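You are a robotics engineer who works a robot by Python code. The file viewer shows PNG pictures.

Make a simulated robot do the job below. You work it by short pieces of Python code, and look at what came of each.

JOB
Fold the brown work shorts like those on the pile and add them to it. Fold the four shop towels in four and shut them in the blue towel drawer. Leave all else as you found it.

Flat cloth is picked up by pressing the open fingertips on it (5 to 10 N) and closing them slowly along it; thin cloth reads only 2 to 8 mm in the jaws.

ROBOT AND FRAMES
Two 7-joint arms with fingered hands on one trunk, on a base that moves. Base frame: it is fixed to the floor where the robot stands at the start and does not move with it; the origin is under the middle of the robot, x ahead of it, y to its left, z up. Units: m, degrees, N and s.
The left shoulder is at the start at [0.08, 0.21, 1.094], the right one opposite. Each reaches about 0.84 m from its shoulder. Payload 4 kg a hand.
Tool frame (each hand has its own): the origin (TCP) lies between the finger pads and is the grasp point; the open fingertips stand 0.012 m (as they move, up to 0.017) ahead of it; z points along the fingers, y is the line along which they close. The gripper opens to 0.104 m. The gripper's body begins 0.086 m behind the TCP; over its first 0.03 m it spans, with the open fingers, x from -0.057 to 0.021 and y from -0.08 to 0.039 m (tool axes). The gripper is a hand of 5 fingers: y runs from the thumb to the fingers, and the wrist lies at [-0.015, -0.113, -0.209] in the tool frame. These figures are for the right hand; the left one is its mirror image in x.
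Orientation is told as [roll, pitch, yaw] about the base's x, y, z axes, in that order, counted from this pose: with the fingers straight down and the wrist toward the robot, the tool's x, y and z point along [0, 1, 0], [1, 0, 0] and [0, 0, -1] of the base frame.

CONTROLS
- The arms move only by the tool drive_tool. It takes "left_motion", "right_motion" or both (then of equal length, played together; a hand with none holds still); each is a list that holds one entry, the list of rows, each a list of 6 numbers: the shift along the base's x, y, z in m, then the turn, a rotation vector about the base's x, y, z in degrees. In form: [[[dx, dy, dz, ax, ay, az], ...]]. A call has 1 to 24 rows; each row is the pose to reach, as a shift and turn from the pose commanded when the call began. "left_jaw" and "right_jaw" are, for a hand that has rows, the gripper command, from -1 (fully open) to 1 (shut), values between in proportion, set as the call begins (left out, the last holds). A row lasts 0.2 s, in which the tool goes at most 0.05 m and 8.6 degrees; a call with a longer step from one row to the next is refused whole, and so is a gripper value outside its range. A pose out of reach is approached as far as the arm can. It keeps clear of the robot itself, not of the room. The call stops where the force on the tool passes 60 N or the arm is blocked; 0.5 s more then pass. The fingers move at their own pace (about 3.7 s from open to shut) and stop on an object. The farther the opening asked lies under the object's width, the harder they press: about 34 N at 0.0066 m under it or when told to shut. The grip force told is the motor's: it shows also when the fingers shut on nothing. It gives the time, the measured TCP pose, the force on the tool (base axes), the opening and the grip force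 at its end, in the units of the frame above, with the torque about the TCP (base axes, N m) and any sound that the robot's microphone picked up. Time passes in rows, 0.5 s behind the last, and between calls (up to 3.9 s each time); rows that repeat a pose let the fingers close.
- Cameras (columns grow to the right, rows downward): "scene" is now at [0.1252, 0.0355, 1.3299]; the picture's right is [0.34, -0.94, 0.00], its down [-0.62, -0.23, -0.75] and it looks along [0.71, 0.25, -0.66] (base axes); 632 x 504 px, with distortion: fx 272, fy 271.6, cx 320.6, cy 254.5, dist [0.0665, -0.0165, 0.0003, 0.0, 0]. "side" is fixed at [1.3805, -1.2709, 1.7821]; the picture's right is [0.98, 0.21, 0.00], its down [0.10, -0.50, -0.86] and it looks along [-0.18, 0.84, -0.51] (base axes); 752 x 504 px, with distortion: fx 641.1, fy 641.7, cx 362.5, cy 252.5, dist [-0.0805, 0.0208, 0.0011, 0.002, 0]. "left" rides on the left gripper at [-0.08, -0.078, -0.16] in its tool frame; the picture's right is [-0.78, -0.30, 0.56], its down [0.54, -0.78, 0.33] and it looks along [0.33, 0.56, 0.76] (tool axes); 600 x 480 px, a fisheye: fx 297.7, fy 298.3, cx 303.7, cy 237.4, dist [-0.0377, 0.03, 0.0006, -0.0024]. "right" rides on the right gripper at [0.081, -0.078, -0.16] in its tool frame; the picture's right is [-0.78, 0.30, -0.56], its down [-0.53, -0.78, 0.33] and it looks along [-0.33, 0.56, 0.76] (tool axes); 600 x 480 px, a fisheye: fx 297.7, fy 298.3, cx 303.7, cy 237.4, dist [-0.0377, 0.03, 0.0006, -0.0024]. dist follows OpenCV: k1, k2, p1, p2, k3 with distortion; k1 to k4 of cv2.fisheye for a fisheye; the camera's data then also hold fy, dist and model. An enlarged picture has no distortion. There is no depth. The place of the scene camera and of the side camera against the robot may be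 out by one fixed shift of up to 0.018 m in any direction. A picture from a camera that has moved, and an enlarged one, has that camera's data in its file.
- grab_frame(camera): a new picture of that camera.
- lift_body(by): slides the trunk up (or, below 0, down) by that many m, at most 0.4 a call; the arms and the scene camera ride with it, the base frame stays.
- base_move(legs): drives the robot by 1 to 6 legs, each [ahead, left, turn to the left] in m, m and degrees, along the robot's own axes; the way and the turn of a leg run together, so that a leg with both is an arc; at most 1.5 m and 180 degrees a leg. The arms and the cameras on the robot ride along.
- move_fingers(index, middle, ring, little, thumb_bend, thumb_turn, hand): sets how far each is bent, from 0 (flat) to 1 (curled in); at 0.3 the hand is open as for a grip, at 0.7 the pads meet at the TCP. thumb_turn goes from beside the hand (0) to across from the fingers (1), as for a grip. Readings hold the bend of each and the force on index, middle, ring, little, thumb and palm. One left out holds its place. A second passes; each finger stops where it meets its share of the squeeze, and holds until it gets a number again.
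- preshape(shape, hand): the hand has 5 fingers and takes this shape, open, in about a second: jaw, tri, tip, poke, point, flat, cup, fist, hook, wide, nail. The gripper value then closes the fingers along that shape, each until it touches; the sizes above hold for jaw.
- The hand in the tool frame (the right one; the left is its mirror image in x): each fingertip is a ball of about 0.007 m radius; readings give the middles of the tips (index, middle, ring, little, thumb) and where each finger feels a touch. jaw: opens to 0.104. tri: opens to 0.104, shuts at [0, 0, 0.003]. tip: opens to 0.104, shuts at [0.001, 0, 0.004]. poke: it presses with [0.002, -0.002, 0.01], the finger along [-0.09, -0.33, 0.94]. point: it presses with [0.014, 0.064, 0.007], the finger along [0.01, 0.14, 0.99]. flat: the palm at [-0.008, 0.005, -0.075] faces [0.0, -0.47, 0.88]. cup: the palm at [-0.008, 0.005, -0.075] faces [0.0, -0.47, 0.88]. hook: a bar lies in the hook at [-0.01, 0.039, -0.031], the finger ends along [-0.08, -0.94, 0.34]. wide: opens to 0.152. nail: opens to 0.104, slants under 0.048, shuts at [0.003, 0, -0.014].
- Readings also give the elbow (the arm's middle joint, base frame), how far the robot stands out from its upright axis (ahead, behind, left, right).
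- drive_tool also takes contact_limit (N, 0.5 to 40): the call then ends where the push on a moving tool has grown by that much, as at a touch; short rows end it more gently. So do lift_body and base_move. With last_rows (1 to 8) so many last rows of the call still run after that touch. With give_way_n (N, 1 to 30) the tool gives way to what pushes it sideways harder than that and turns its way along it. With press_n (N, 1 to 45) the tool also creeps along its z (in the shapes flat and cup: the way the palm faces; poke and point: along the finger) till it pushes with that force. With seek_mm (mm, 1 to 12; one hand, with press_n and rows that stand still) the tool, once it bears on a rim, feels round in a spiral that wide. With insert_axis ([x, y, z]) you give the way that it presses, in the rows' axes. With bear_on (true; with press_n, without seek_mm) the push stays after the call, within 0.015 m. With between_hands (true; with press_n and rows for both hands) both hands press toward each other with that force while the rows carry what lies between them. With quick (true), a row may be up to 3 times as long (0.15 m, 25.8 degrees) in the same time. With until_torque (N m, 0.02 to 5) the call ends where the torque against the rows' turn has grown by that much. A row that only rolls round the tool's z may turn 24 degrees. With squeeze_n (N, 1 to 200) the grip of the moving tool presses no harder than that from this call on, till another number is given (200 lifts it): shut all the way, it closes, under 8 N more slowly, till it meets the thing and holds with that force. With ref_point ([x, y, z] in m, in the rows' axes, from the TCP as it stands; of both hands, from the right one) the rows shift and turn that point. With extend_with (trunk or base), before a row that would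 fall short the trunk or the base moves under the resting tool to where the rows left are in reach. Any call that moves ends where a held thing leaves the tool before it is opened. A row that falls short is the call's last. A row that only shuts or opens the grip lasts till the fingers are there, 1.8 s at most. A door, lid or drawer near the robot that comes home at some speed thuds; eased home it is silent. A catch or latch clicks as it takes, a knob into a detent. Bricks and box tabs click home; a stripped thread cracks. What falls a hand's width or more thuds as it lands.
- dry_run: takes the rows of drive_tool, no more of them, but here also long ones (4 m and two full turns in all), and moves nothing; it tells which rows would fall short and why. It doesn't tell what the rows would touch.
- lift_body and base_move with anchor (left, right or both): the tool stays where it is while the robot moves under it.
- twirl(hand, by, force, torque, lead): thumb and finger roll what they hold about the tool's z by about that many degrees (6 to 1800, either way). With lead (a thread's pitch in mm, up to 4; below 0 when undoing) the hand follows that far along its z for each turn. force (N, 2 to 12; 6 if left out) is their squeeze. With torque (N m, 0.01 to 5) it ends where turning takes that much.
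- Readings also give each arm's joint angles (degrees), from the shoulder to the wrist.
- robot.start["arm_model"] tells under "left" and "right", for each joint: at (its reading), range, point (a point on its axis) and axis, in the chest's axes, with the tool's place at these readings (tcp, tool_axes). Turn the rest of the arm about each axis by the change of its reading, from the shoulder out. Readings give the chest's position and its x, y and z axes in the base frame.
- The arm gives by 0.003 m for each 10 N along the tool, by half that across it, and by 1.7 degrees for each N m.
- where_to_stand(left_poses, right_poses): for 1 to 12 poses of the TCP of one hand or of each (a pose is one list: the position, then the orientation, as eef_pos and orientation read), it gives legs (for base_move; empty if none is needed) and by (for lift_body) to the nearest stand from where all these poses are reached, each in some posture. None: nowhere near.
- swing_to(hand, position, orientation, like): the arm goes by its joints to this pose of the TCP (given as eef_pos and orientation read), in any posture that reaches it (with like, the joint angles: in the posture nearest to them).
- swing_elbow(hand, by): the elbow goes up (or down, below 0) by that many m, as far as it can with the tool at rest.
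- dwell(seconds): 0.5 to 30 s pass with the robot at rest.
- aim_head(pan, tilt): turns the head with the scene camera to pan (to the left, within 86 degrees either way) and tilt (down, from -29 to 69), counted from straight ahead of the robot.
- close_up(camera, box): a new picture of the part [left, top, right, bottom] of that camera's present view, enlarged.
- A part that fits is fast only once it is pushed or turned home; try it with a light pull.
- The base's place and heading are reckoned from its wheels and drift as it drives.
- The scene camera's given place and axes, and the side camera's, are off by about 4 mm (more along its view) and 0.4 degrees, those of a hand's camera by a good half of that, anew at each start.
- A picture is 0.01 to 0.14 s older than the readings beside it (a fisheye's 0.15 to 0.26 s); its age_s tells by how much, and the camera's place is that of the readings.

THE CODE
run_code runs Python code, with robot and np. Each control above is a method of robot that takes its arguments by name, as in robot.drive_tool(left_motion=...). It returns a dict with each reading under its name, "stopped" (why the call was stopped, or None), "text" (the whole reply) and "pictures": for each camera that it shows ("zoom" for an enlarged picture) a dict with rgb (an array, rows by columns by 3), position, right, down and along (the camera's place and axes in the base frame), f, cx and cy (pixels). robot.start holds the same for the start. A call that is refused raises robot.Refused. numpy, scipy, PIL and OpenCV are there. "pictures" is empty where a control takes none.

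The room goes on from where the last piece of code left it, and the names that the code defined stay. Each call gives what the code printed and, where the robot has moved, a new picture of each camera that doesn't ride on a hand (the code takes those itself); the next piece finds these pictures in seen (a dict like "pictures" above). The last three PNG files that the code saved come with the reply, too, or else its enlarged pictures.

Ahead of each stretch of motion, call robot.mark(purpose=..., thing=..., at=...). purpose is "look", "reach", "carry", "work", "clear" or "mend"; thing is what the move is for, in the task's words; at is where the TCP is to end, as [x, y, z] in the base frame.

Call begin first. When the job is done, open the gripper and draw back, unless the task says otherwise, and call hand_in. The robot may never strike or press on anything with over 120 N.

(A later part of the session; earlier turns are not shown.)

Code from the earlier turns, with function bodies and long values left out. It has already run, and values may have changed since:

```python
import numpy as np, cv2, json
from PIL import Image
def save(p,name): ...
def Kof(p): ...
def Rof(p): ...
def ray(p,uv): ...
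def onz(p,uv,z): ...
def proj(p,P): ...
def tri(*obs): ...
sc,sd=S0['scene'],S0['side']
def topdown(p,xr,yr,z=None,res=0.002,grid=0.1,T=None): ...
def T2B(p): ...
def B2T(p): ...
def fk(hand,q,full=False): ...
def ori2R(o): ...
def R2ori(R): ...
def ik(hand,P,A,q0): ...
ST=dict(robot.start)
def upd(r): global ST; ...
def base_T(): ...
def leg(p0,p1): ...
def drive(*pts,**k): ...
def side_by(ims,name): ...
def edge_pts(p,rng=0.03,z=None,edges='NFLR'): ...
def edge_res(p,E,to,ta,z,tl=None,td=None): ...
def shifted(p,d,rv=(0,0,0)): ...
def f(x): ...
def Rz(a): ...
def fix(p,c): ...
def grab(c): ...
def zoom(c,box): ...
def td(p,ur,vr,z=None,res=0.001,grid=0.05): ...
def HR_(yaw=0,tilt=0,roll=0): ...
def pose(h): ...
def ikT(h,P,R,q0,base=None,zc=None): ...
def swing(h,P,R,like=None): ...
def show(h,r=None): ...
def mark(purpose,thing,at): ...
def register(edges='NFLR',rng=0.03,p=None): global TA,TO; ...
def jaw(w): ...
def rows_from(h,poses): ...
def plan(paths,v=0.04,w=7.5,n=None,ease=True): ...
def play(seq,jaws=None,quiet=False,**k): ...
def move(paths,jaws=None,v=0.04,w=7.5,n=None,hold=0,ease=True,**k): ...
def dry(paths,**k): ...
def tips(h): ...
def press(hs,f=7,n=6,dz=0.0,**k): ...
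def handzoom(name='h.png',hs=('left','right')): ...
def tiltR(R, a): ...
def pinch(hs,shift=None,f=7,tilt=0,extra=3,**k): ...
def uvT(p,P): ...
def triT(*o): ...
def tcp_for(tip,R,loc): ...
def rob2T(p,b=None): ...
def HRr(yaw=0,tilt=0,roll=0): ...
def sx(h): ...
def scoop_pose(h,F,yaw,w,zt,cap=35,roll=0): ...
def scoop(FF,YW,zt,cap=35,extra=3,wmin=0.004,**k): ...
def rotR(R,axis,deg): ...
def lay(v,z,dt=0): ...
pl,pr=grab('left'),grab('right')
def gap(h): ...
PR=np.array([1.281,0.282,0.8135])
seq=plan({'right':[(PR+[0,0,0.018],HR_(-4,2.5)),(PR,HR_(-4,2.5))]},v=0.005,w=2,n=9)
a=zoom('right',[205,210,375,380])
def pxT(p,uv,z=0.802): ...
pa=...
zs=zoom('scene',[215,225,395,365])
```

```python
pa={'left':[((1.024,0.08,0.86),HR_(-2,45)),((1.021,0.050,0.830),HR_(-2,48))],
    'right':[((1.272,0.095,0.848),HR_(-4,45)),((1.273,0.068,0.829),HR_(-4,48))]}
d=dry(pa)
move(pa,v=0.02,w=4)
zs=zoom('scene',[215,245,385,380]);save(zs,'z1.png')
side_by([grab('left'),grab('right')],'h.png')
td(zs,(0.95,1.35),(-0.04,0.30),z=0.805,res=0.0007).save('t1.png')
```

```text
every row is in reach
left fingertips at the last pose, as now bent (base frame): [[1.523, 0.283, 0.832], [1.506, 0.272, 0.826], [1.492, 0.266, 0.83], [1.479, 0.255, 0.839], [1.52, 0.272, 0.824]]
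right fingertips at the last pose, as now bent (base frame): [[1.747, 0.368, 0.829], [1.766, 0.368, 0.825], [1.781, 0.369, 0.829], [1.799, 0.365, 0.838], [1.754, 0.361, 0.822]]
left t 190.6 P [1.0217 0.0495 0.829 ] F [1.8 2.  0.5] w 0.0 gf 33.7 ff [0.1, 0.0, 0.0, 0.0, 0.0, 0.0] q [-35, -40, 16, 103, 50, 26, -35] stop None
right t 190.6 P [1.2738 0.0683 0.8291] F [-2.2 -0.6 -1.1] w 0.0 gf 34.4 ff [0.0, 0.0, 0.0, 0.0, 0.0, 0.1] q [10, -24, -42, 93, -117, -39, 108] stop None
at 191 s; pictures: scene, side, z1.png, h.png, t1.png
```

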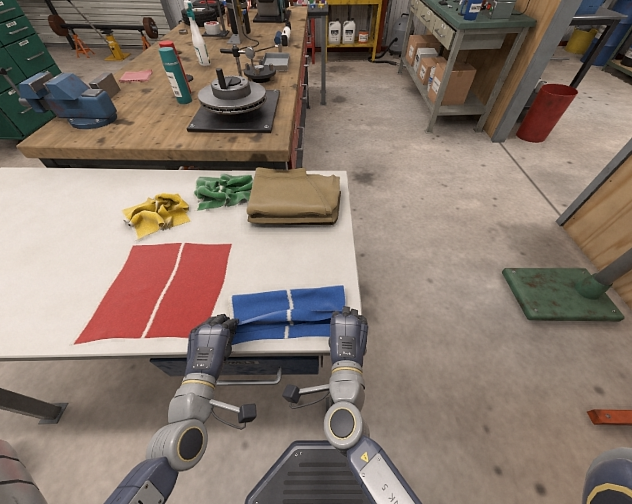

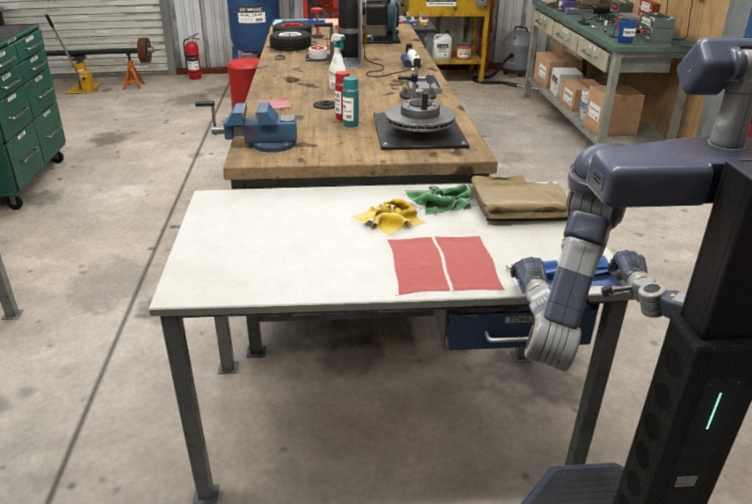

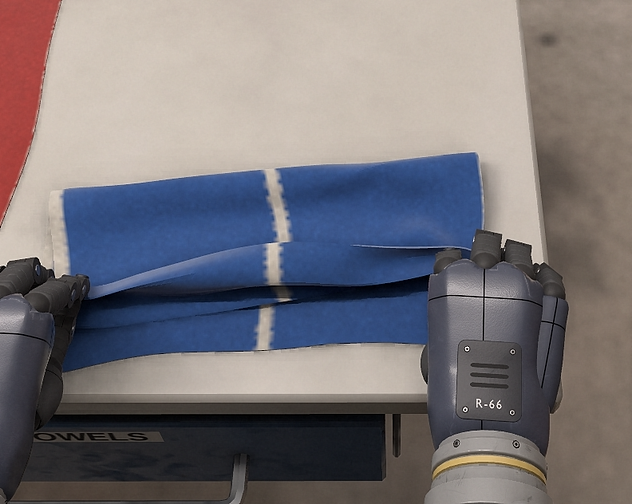

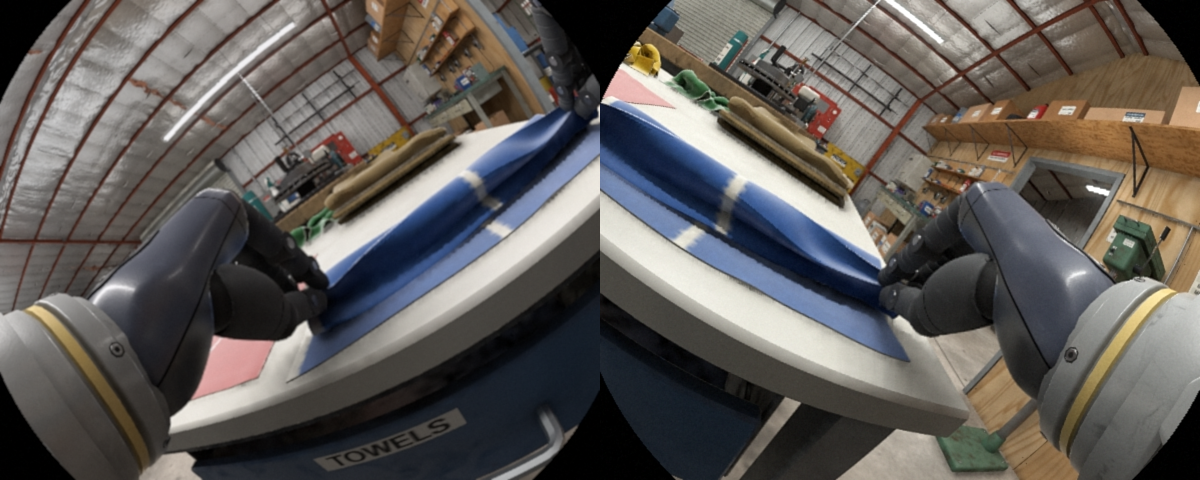

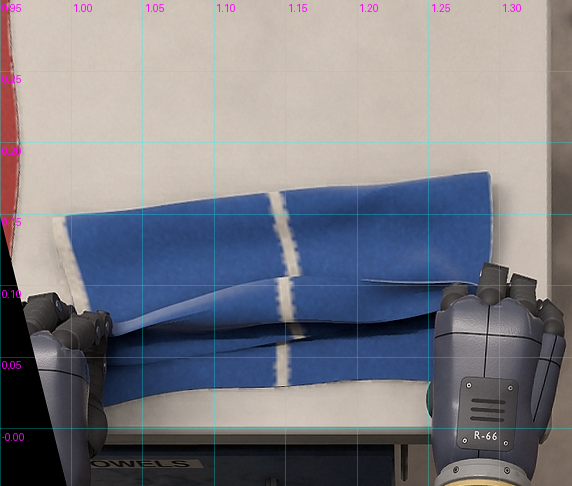

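```python
def tip_pose(h,F,R,w): return np.array(F)-R@np.array([0.002*sx(h),w/2+0.0075,0.004]),R
def ftip(h):
    t=tips(h);return (t[0]+t[1])/2
mark('clear','blue shop towel',(1.28,-0.02,0.88))
seq={}
for h in('left','right'):
    F=ftip(h);yaw=-2 if h=='left' else -4;L=[]
    for i in range(6):
        L.append(tip_pose(h,F+[0,0.001*(i+1),0.0],HR_(yaw,48-6.5*(i+1)),0.0056*(i+1)))
    F=F+[0,0.006,0]
    for i in range(7):
        a=(i+1)/7
        L.append(tip_pose(h,[F[0],F[1]-0.075*a,max(0.817,F[2]-0.006*(i+1))],HR_(yaw,9-12*min(1,a*2)),0.034))
    seq[h]=L
play(seq,{'left':0.034,'right':0.034})
move({'left':[(pose('left')[0]+[0,0.02,0.07],HR_(0,5))],'right':[(pose('right')[0]+[0,0.01,0.07],HR_(0,5))]},v=0.03)
zs=zoom('scene',[215,245,385,380]);save(zs,'z1.png')
side_by([grab('left'),grab('right')],'h.png')
td(zs,(0.95,1.35),(-0.04,0.30),z=0.805,res=0.0007).save('t1.png')
```

```text
left t 195.1 P [ 1.02   -0.0384  0.8226] F [-0.1  1.1  0.4] w 0.0341 gf 0.1 ff [0.1, 0.0, 0.0, 0.1, 0.0, 0.1] q [29, -28, -13, 129, 6, -69, -22] stop None
right t 195.1 P [ 1.2727 -0.0209  0.8219] F [-1.5 -0.8 -0.3] w 0.0338 gf 0.1 ff [0.1, 0.0, 0.0, 0.0, 0.0, 0.1] q [10, -12, -51, 116, -32, -82, 39] stop None
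left t 196.3 P [ 1.0201 -0.0189  0.8931] F [ 0.2  0.6 -0.4] w 0.0341 gf 0.0 ff [0.0, 0.0, 0.0, 0.1, 0.0, 0.0] q [28, -25, -15, 139, 6, -74, -17] stop None
right t 196.3 P [ 1.2723 -0.011   0.8926] F [-0.9  0.5  0.2] w 0.0338 gf 0.1 ff [0.0, 0.0, 0.0, 0.1, 0.0, 0.0] q [7, -7, -54, 126, -34, -88, 35] stop None
at 196 s; pictures: scene, side, z1.png, h.png, t1.png
```

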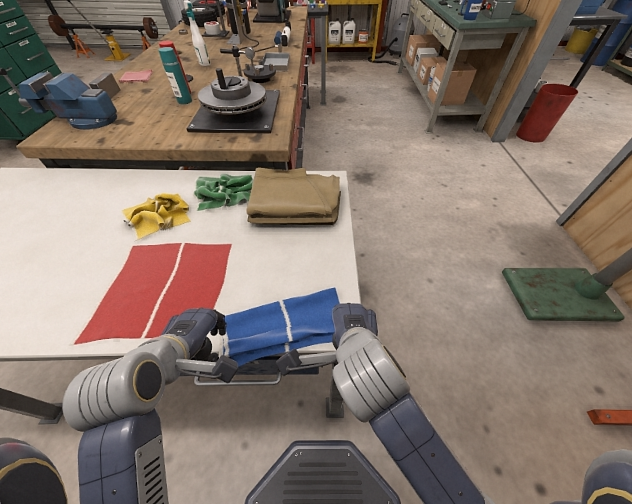

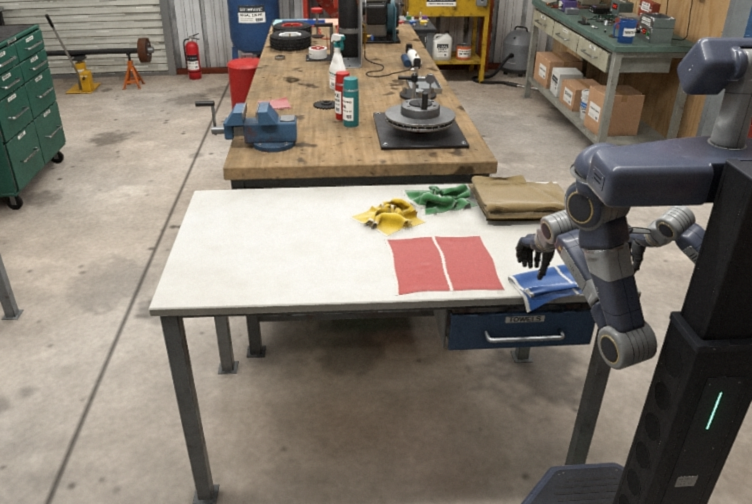

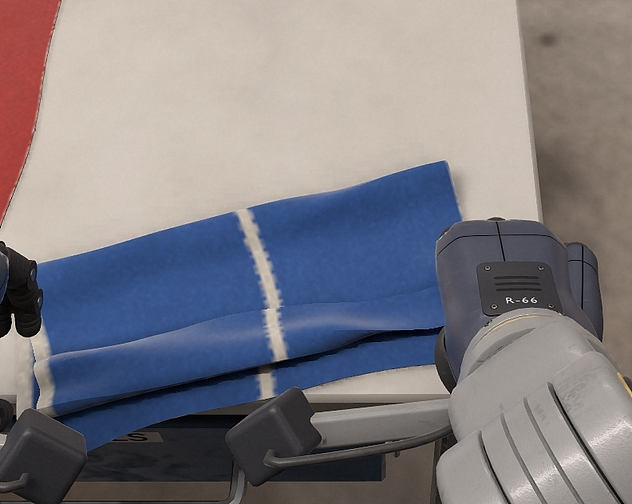

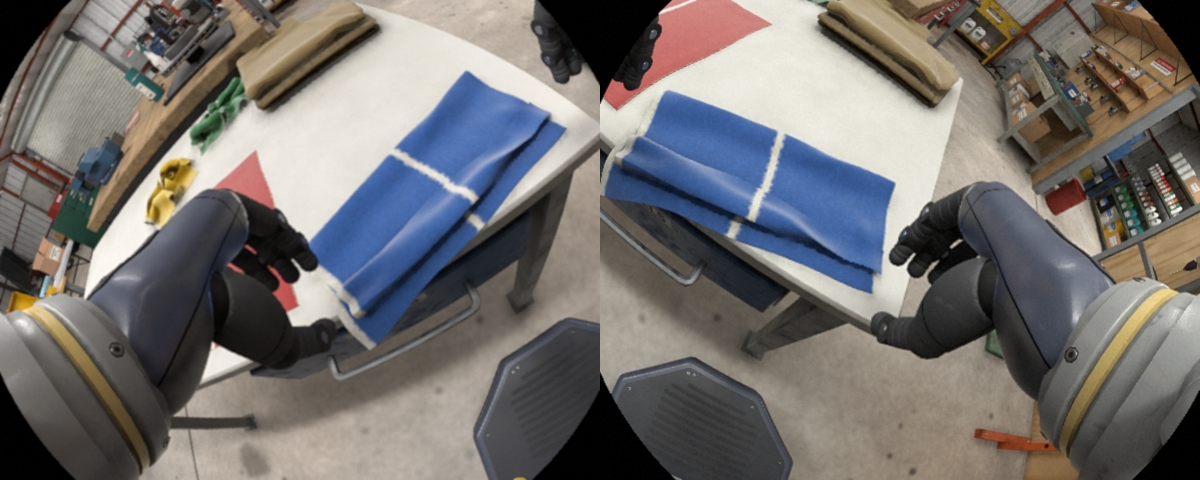

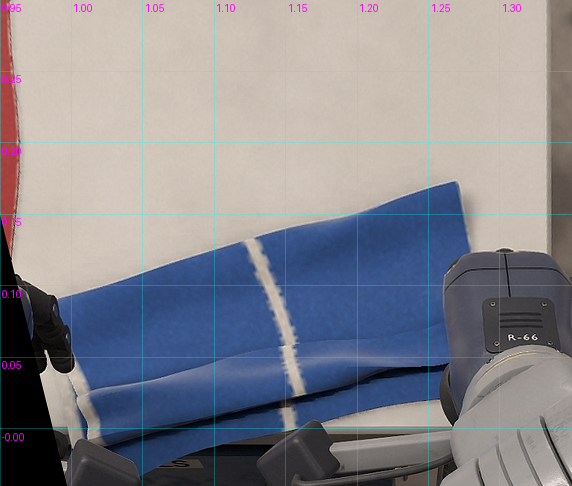

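```python
e1=np.array([0.958,0.286,0]);e2=np.array([0.286,-0.958,0]);o=np.array([0.988,0.089,0.8135])
AL=o+0.058*e1+0.033*e2;AR=o+0.238*e1+0.033*e2
def Rsp(h,yaw,tilt=0,splay=12,roll=4): return HR_(yaw-splay*sx(h),tilt,-roll*sx(h))
w=0.012
for h in('left','right'): print(h,Rsp(h,0)[:,2],Rsp(h,0)[:,1])
pa={}
for h,A in(('left',AL),('right',AR)):
    P,R=tip_pose(h,A,Rsp(h,16.6),w);pa[h]=[(P+[0,-0.005,0.04],R),(P,R)]
d=dry(pa)
mark('mend','blue shop towel',pa['right'][-1][0])
move(pa,{'left':w,'right':w},v=0.025,w=5)
press(['left','right'],3.5,n=3)
print(tips('left'),tips('right'))
side_by([grab('left'),grab('right')],'h.png')
```

```text
left [ 0.0682 -0.0145 -0.9976] [0.2079 0.9781 0.    ]
right [-0.0682 -0.0145 -0.9976] [-0.2079  0.9781  0.    ]
every row is in reach
left fingertips at the last pose, as now bent (base frame): [[1.545, 0.318, 0.814], [1.529, 0.312, 0.813], [1.514, 0.306, 0.816], [1.499, 0.302, 0.827], [1.558, 0.27, 0.815]]
right fingertips at the last pose, as now bent (base frame): [[1.68, 0.406, 0.814], [1.692, 0.418, 0.812], [1.703, 0.43, 0.815], [1.712, 0.443, 0.826], [1.719, 0.376, 0.814]]
left t 199.5 P [1.0561 0.0605 0.8175] F [-0.2  0.2  0.1] w 0.0112 gf 0.2 ff [0.0, 0.1, 0.0, 0.1, 0.1, 0.0] q [26, -10, -26, 115, -3, -69, 5] stop None
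right t 199.5 P [1.2302 0.1125 0.8165] F [ 0.6 -0.5  0.8] w 0.0109 gf 0.0 ff [0.1, 0.1, 0.0, 0.1, 0.1, 0.1] q [17, 18, -50, 94, 13, -69, 9] stop None
left t 200.4 P [1.0556 0.0612 0.8138] F [0.1 1.5 1.6] w 0.0112 gf 0.1 ff [0.0, 0.0, 0.0, 0.0, 0.0, 0.0] q [26, -10, -26, 115, -3, -69, 5] stop None
right t 200.4 P [1.23   0.1125 0.8139] F [ 0.1 -0.6  0.6] w 0.0109 gf 0.2 ff [0.1, 0.1, 0.0, 0.1, 0.1, 0.0] q [17, 18, -50, 94, 13, -68, 9] stop None
[[1.0607 0.0753 0.8108]
 [1.0438 0.0731 0.8087]
 [1.028  0.0729 0.8123]
 [1.0115 0.0739 0.8232]
 [1.0572 0.0478 0.8106]] [[1.2183 0.1203 0.8103]
 [1.2331 0.1297 0.8084]
 [1.2467 0.1381 0.8114]
 [1.2602 0.1471 0.8227]
 [1.2367 0.1    0.811 ]]
at 200 s; pictures: scene, side, h.png
```

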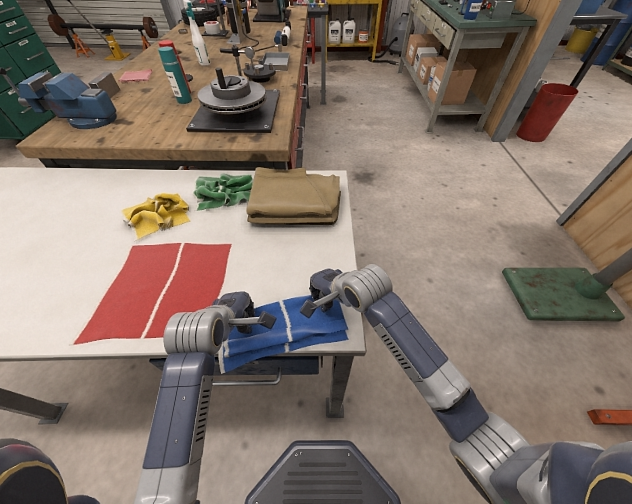

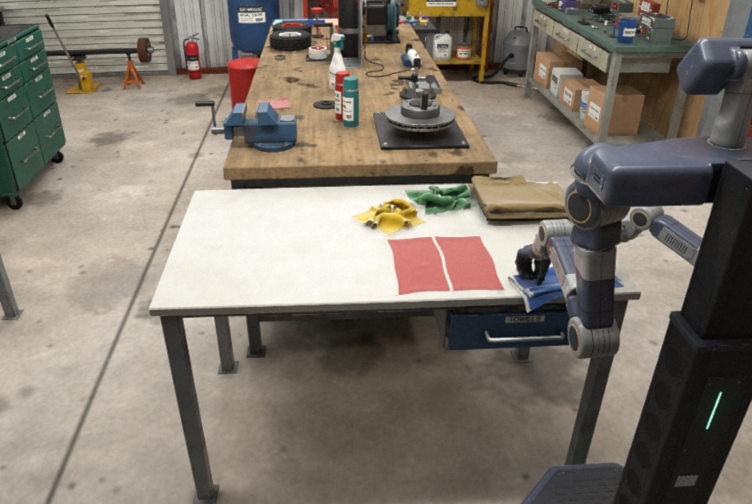

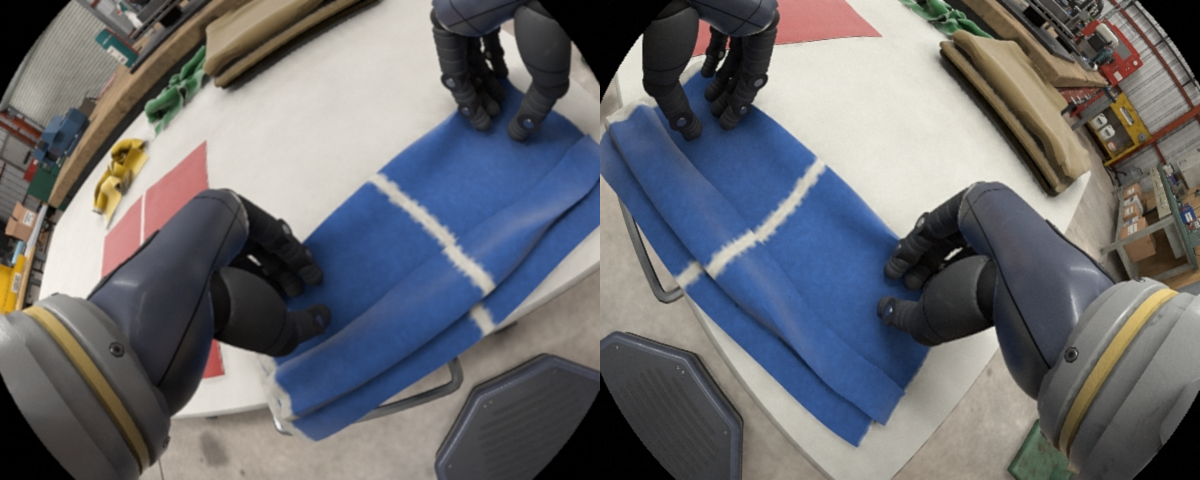

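```python
pa={}
for h,A in(('left',(1.065,0.205,ftip('left')[2])),('right',(1.245,0.205,ftip('right')[2]))):
    pa[h]=[tip_pose(h,A,Rsp(h,0),0.011)]
    pa[h]=[(np.r_[pa[h][0][0][:2],pose(h)[0][2]],pa[h][0][1])]
mark('mend','blue shop towel',pa['right'][-1][0])
move(pa,v=0.018,w=3,press_n=3.5)
zs=zoom('scene',[215,225,385,360]);save(zs,'z1.png')
side_by([grab('left'),grab('right')],'h.png')
print(tips('left')[[0,1,4]],tips('right')[[0,1,4]])
```

```text
left t 202.7 P [1.0636 0.192  0.8136] F [-0.6 -1.7  4.2] w 0.0109 gf 0.2 ff [0.0, 0.0, 0.0, 0.0, 0.0, 0.1] q [22, 20, -26, 87, 16, -68, -6] stop None
right t 202.7 P [1.2461 0.1916 0.8121] F [-0.7 -3.1  2.5] w 0.0117 gf 0.0 ff [0.1, 0.1, 0.0, 0.0, 0.0, 0.0] q [8, 29, -44, 80, 7, -66, 27] stop None
[[1.0725 0.204  0.8106]
 [1.0557 0.2068 0.8086]
 [1.0612 0.1787 0.8104]] [[1.238  0.2006 0.8091]
 [1.254  0.2038 0.8085]
 [1.247  0.1841 0.8105]]
at 203 s; pictures: scene, side, z1.png, h.png
```

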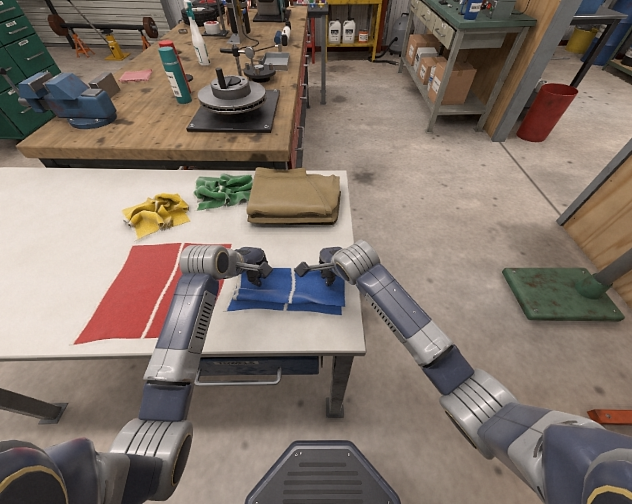

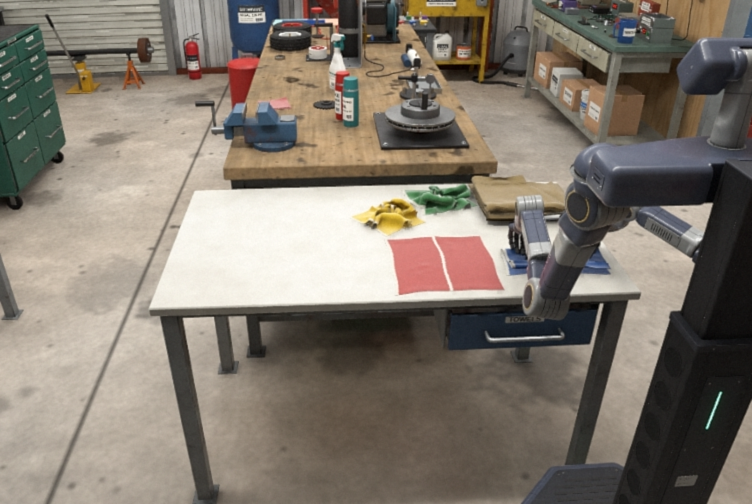

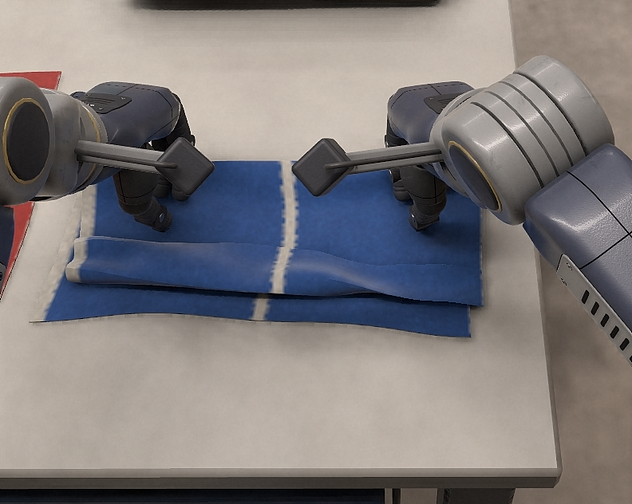

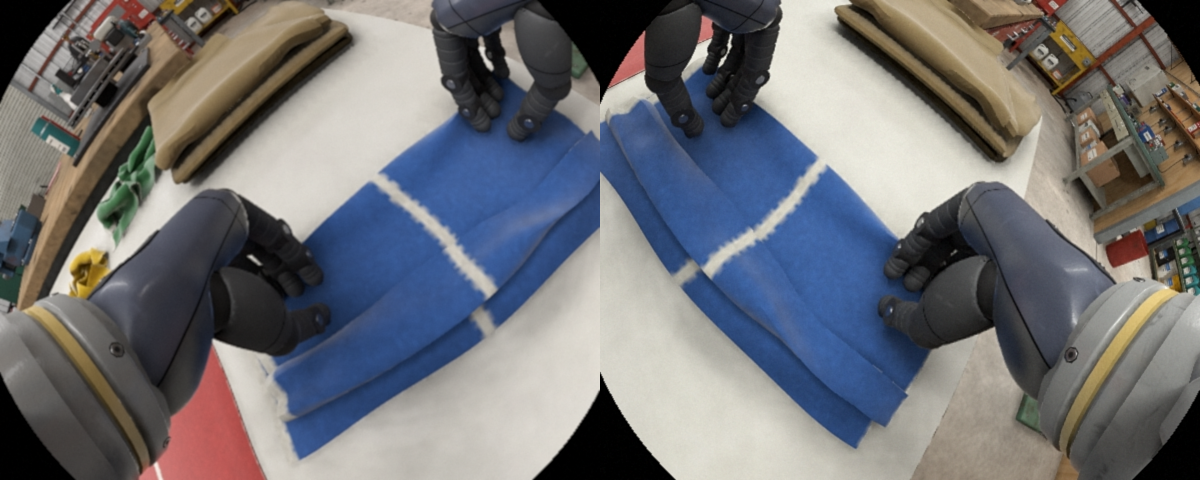

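```python
def spread(hs,w1=0.104,f=4,tilt=1.0,stay=+1):
    seq={};n=int(np.ceil((w1-min(ST[h+'_gripper_width'] for h in hs))/0.0056))
    for h in hs:
        P,R=pose(h);y=R[:,1].copy();y[2]=0;y/=np.linalg.norm(y);w0=ST[h+'_gripper_width']
        seq[h]=[(P-stay*y*(min(w0+0.0056*(i+1),w1-0.004)-w0)/2,tiltR(R,tilt*min(1,(i+1)/n))) for i in range(n+1)]
    return play(seq,{h:w1 for h in hs},press_n=f)
mark('mend','blue shop towel',pose('right')[0]+[0.01,-0.045,0])
spread(['left','right'])
print(tips('left')[[0,1,4]],tips('right')[[0,1,4]])
zs=zoom('scene',[215,235,385,370]);save(zs,'z1.png')
side_by([grab('left'),grab('right')],'h.png')
```

```text
left t 207.2 P [1.0557 0.1482 0.8116] F [1.3 0.1 4.6] w 0.0965 gf 0.0 ff [0.0, 0.0, 0.0, 0.2, 0.1, 0.1] q [26, 10, -25, 97, 16, -69, -11] stop None
right t 207.2 P [1.2542 0.1497 0.811 ] F [-3.  -1.3  4.7] w 0.0952 gf 0.1 ff [0.0, 0.0, 0.0, 0.0, 0.1, 0.0] q [13, 19, -46, 91, 2, -67, 25] stop None
[[1.0742 0.2045 0.8107]
 [1.058  0.2083 0.8089]
 [1.0431 0.0891 0.808 ]] [[1.236  0.2043 0.8104]
 [1.2525 0.2096 0.8082]
 [1.2667 0.0926 0.8081]]
at 210 s; pictures: scene, side, z1.png, h.png
```

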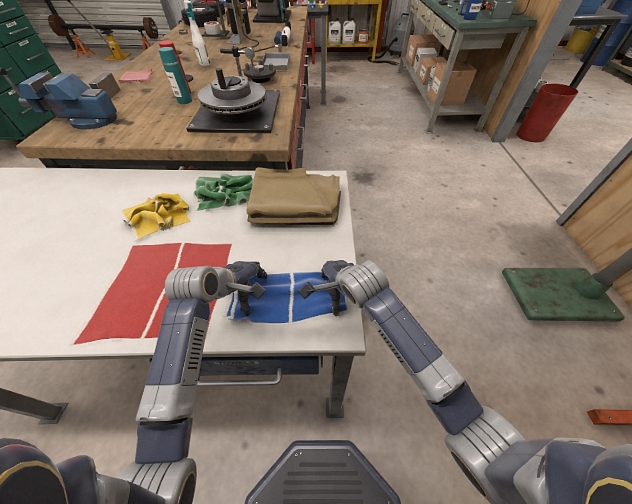

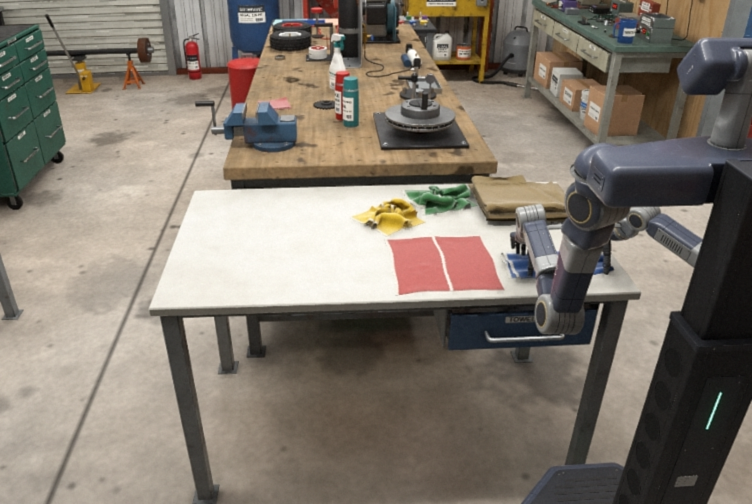

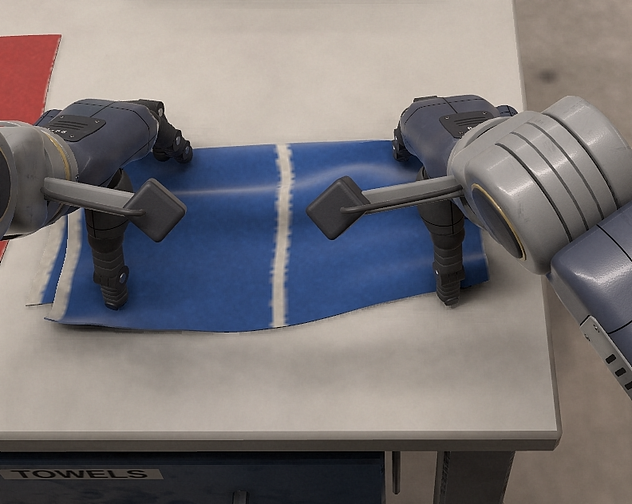

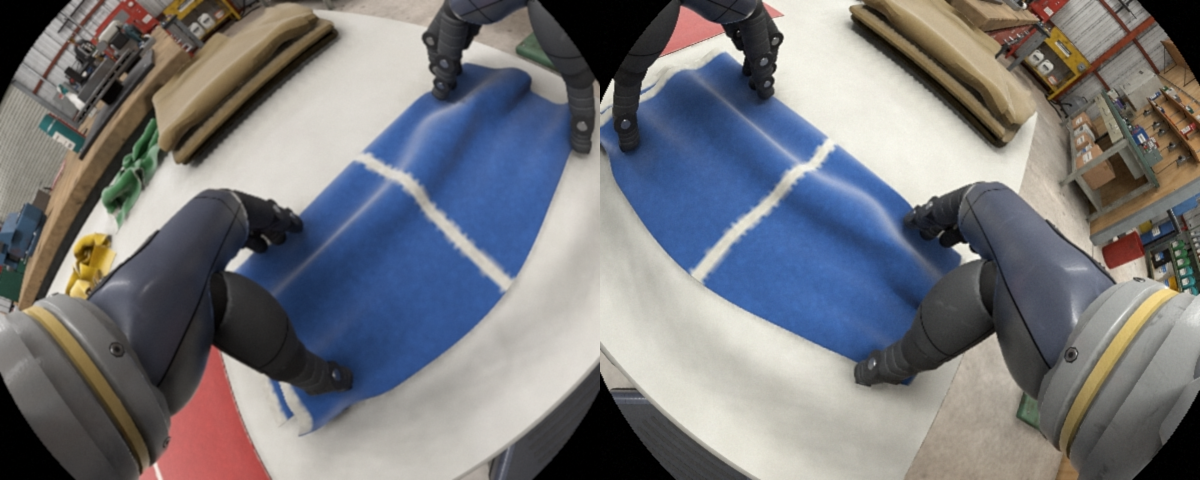

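```python
mark('clear','blue shop towel',(1.25,0.15,0.90))
PLc,RLc=pose('left');PRc,RRc=pose('right')
move({'left':[(PLc+[0,0,0.04],None),((0.96,0.12,0.92),HR_(-20,5))],'right':[(PRc+[0,0,0.04],None),((1.30,0.15,0.92),HR_(35,0))]},v=0.03)
zs=zoom('scene',[215,235,365,355]);save(zs,'z1.png')
pl,pr=grab('left'),grab('right')
side_by([pl,pr],'h.png')
side_by([td(p,(0.95,1.35),(0.0,0.30),z=0.804,res=0.0007) for p in (zs,pl,pr)],'t1.png')
```

```text
left t 212.8 P [0.9589 0.1197 0.9177] F [ 0.3  0.2 -0.1] w 0.0967 gf 0.0 ff [0.1, 0.0, 0.1, 0.1, 0.1, 0.0] q [38, 18, -16, 109, 31, -92, -30] stop None
right t 212.8 P [1.3012 0.149  0.9168] F [-0.7 -0.1 -1.2] w 0.0957 gf 0.0 ff [0.0, 0.0, 0.0, 0.0, 0.1, 0.1] q [20, 32, -41, 100, 27, -86, -4] stop None
at 215 s; pictures: scene, side, z1.png, h.png, t1.png
```

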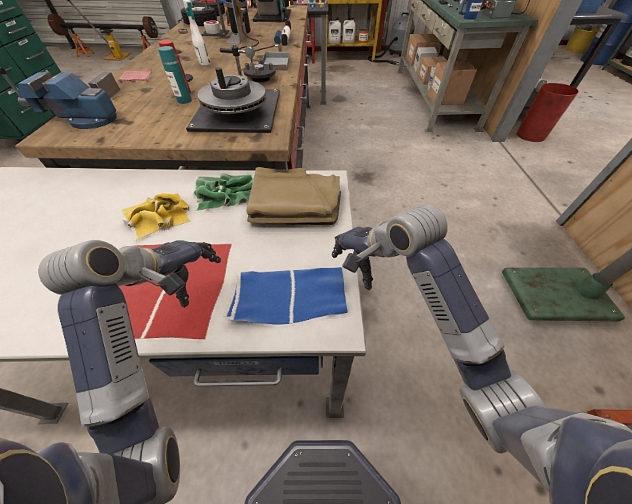

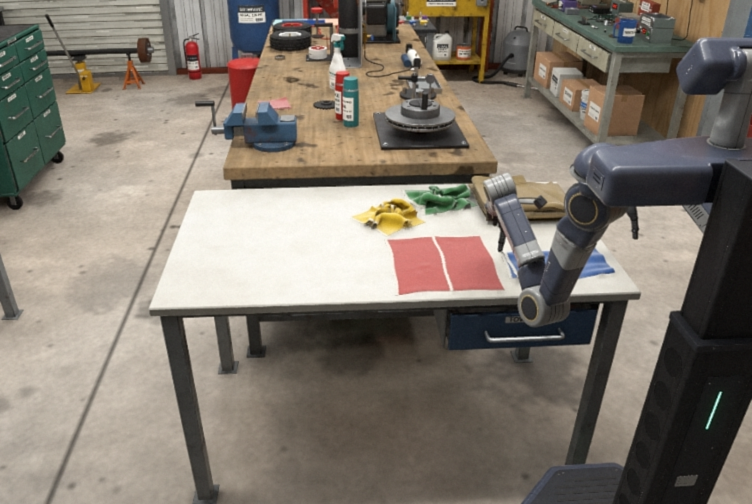

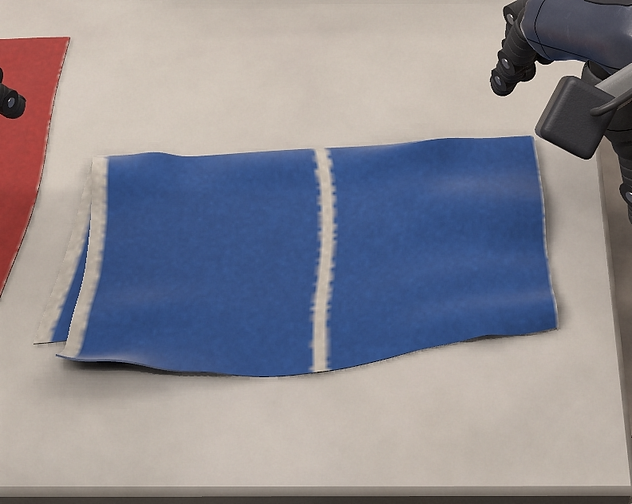

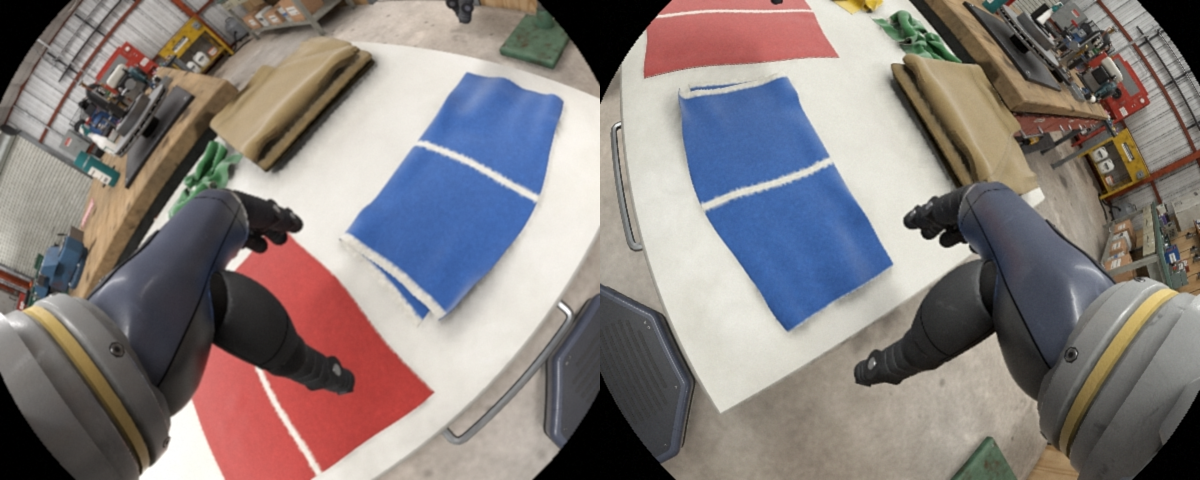

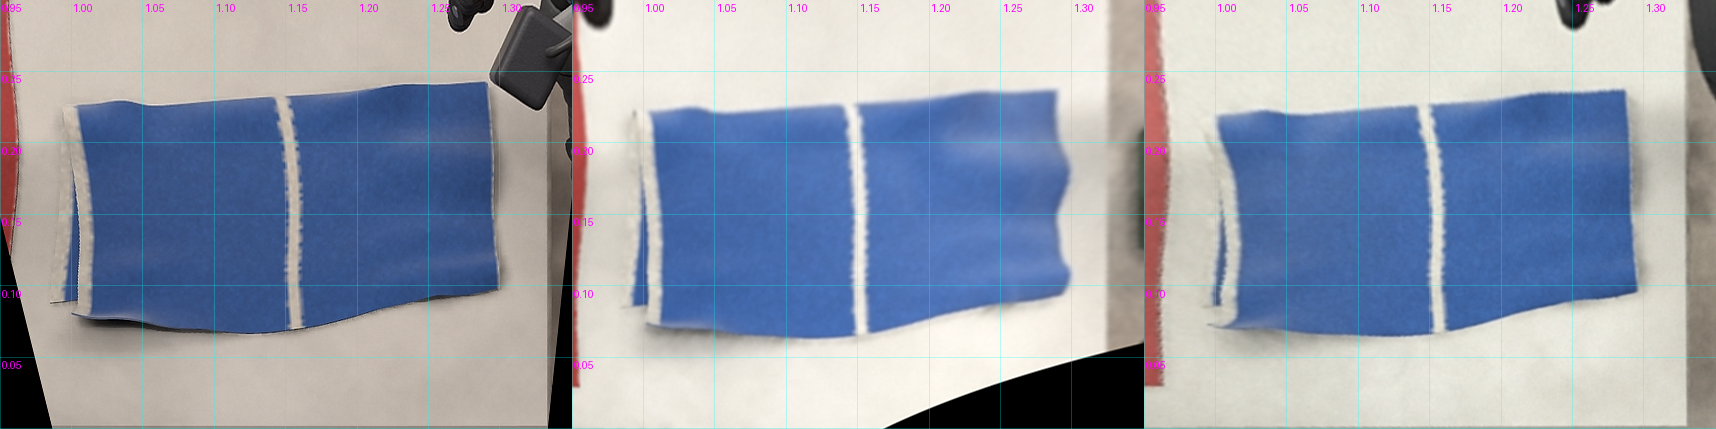

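```python
zd=zoom('scene',[140,335,340,420]);save(zd,'z1.png')
ze=zoom('side',[425,285,605,375]);save(ze,'z2.png')
sd0=fix(sd,'side')
im=Image.fromarray(sd['rgb']).crop((425,285,625,375)).resize((1200,540),Image.BICUBIC);im.save('z3.png')
```

```text
at 218 s; pictures: z1.png, z2.png, z3.png
```

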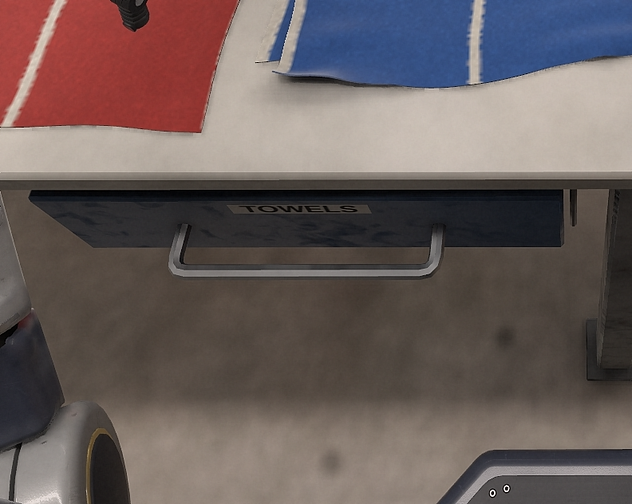

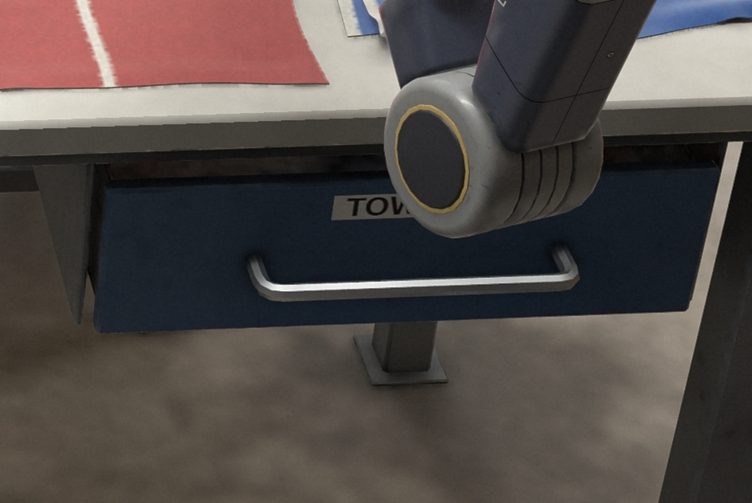

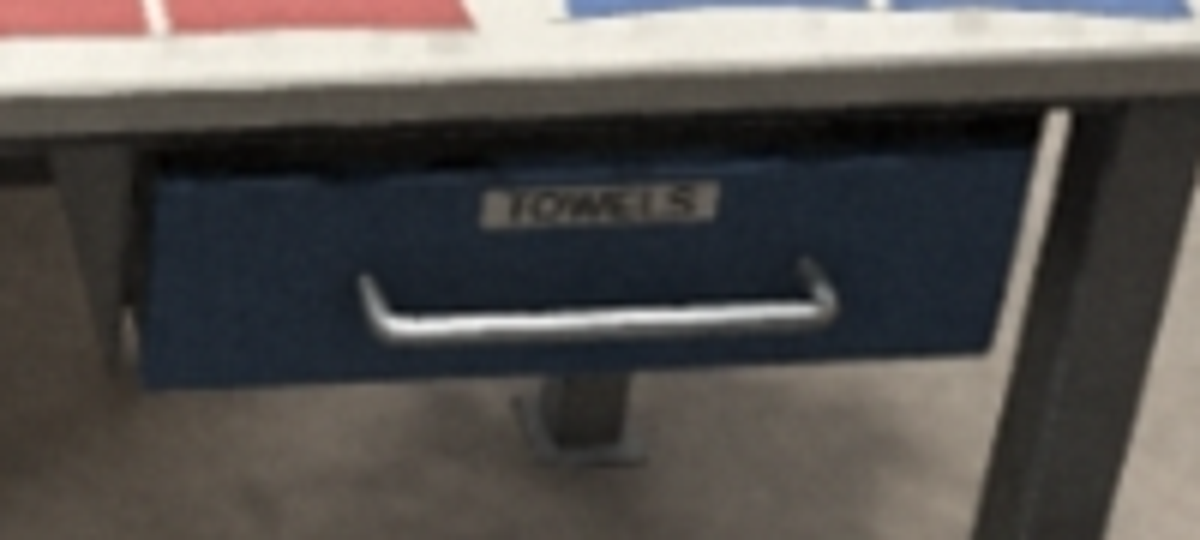

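```python
for n,a,b in [('front TL',(28,198),(106,187)),('front BL',(94,247),(99,333)),('front BR',(560,247),(688,309)),('front TR',(562,197),(718,169)),
  ('handle root L',(183,226),(255,260)),('handle root R',(437,226),(561,249)),('bar L',(185,270),(274,293)),('bar R',(423,271),(566,283)),('red corner',(201,132),(329,84))]:
    print(n,triT((zd,a),(ze,b)))
```

```text
front TL (array([0.8094, 0.006 , 0.7418]), array([0.0013, 0.0013]))
front BL (array([0.8117, 0.0037, 0.6211]), array([0.0001, 0.0001]))
front BR (array([1.2223, 0.0016, 0.6247]), array([0.0012, 0.0012]))
front TR (array([1.2242, 0.006 , 0.74  ]), array([0., 0.]))
handle root L (array([0.9125, 0.0014, 0.6823]), array([0.0015, 0.0015]))
handle root R (array([1.1224, 0.0009, 0.6826]), array([0.002, 0.002]))
bar L (array([ 0.92  , -0.03  ,  0.6771]), array([0.0002, 0.0002]))
bar R (array([ 1.1144, -0.0335,  0.6809]), array([0.0022, 0.0022]))
red corner (array([0.9578, 0.0319, 0.8026]), array([0.0007, 0.0007]))
at 218 s; pictures: none, as the robot has not moved
```

```python
def level(h):
    t=tips(h);zf=min(t[0,2],t[1,2]);d=np.linalg.norm(((t[0]+t[1])/2-t[4])[:2])
    return float(np.degrees(np.arctan2(t[4,2]-zf,d)))
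P=np.array([1.145,0.142,0.8135]);R=HR_(93,1.8)
pa={'right':[(P+[0.03,0,0.05],HR_(80,1.8)),(P,R)]}
d=dry(pa)
mark('reach','blue shop towel',P)
move(pa,{'right':0.07},v=0.03,w=7)
mark('work','blue shop towel',P)
press(['right'],7,n=3)
print(tips('right'),level('right'),ST['right_torque'])
a=grab('right')
pinch(['right'],0,f=7,tilt=level('right'),extra=2)
print(gap('right'),tips('right'))
side_by([a,grab('right'),grab('left')],'h.png')
save(zoom('scene',[215,235,365,355]),'z1.png')
```

```text
every row is in reach
right fingertips at the last pose, as now bent (base frame): [[1.559, 0.372, 0.812], [1.551, 0.388, 0.811], [1.545, 0.402, 0.815], [1.543, 0.419, 0.834], [1.666, 0.417, 0.811]]
right t 223.3 P [1.1442 0.1418 0.8138] F [0.2 0.1 2.1] w 0.071 gf 0.1 ff [0.1, 0.1, 0.1, 0.0, 0.0, 0.0] q [-1, 45, -45, 57, 63, -71, -60] stop None
right t 224.8 P [1.1442 0.1422 0.8131] F [-1.  -0.5  8.5] w 0.071 gf 0.0 ff [0.1, 0.0, 0.0, 0.0, 0.0, 0.0] q [-1, 45, -45, 56, 63, -71, -60] stop None
[[1.1032 0.1346 0.8102]
 [1.1015 0.1507 0.8103]
 [1.0996 0.1667 0.8142]
 [1.0986 0.1829 0.8265]
 [1.1869 0.1437 0.8095]] -0.5161949746584934 [0.0, -0.41, 0.12]
right t 229.4 P [1.1447 0.1424 0.8136] F [-0.1  1.   5.5] w 0.0 gf 33.6 ff [0.0, 0.1, 0.0, 0.0, 0.0, 0.0] q [-1, 45, -45, 57, 63, -71, -60] stop None
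(0.0135, 0.0136) [[1.1439 0.1362 0.81  ]
 [1.143  0.1525 0.8094]
 [1.1432 0.1695 0.8131]
 [1.1409 0.1845 0.8256]
 [1.1571 0.143  0.8103]]
at 233 s; pictures: scene, side, h.png, z1.png
```

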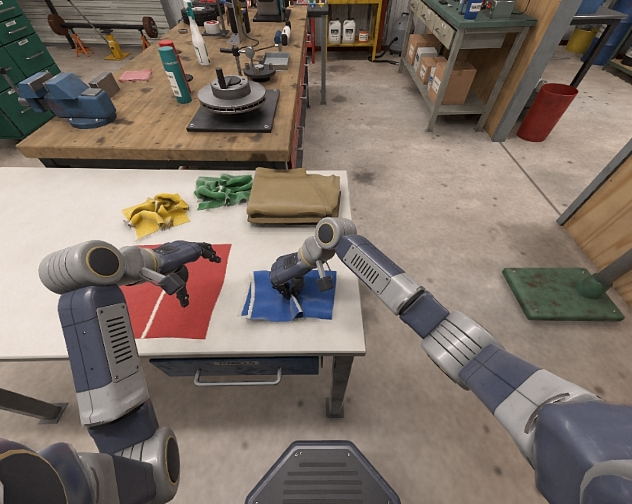

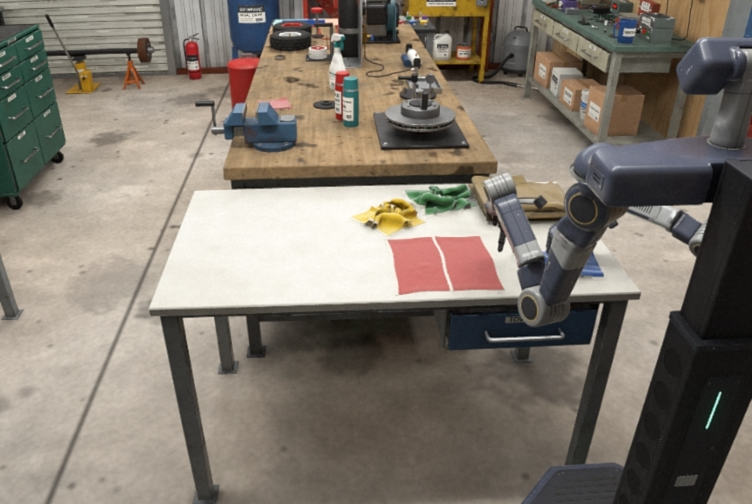

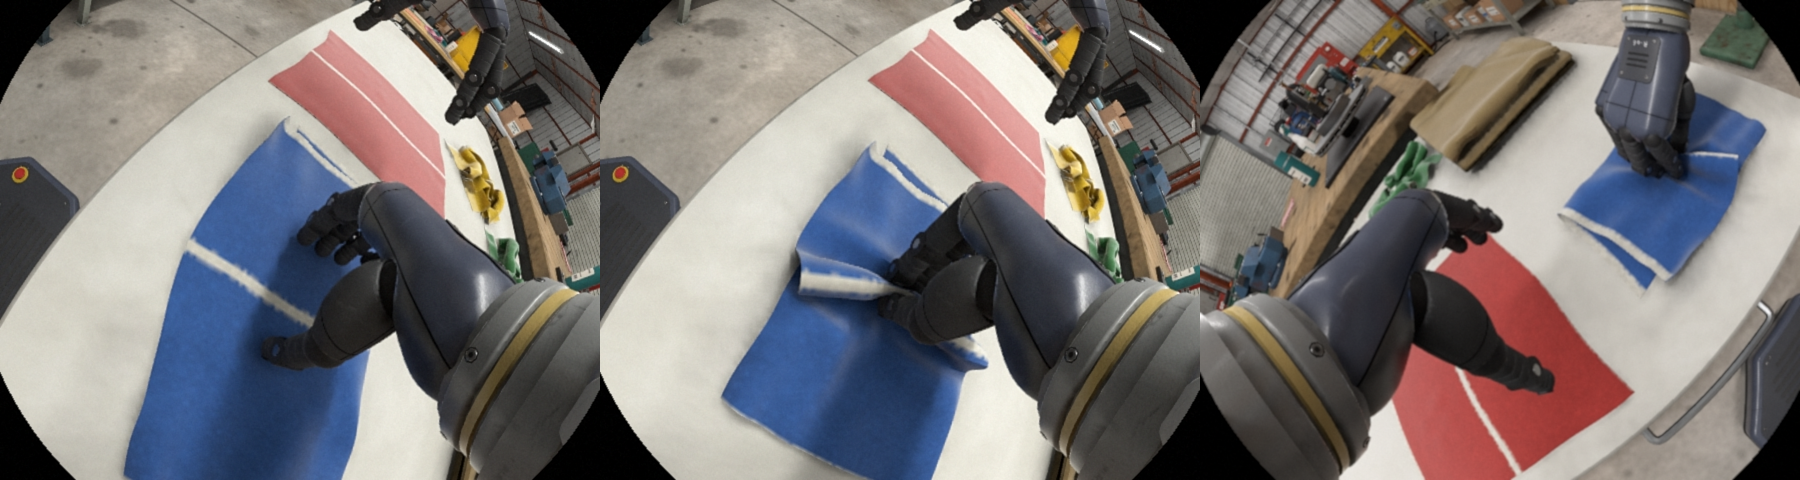

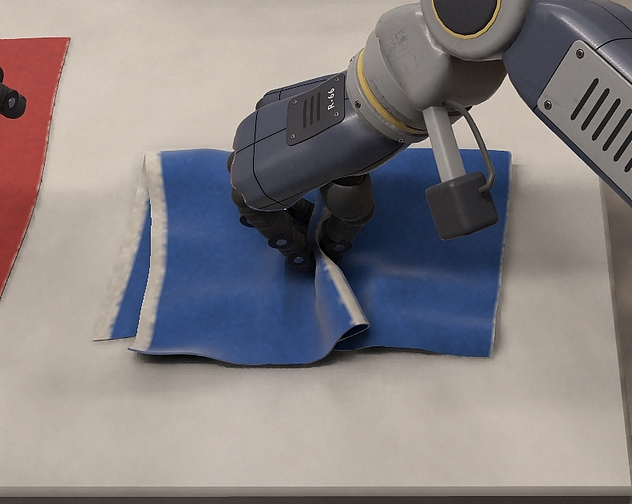

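```python
P,R=pose('right')
mark('work','blue shop towel',P+[0,0,0.16])
move({'right':[(P+[0,0,0.06],R),(P+[0,-0.01,0.165],HR_(93,8))]},v=0.025)
print(gap('right'))
side_by([grab('right'),grab('left')],'h.png')
save(zoom('scene',[205,215,375,355]),'z1.png')
save(zoom('side',[490,170,660,310]),'z2.png')
```

```text
right t 235.6 P [1.1441 0.1322 0.9767] F [ 0.1 -0.6 -0.4] w 0.0 gf 33.6 ff [0.0, 0.0, 0.0, 0.0, 0.0, 0.1] q [2, 54, -40, 74, 69, -85, -46] stop None
(0.0112, 0.0114)
at 240 s; pictures: scene, side, h.png, z1.png, z2.png
```

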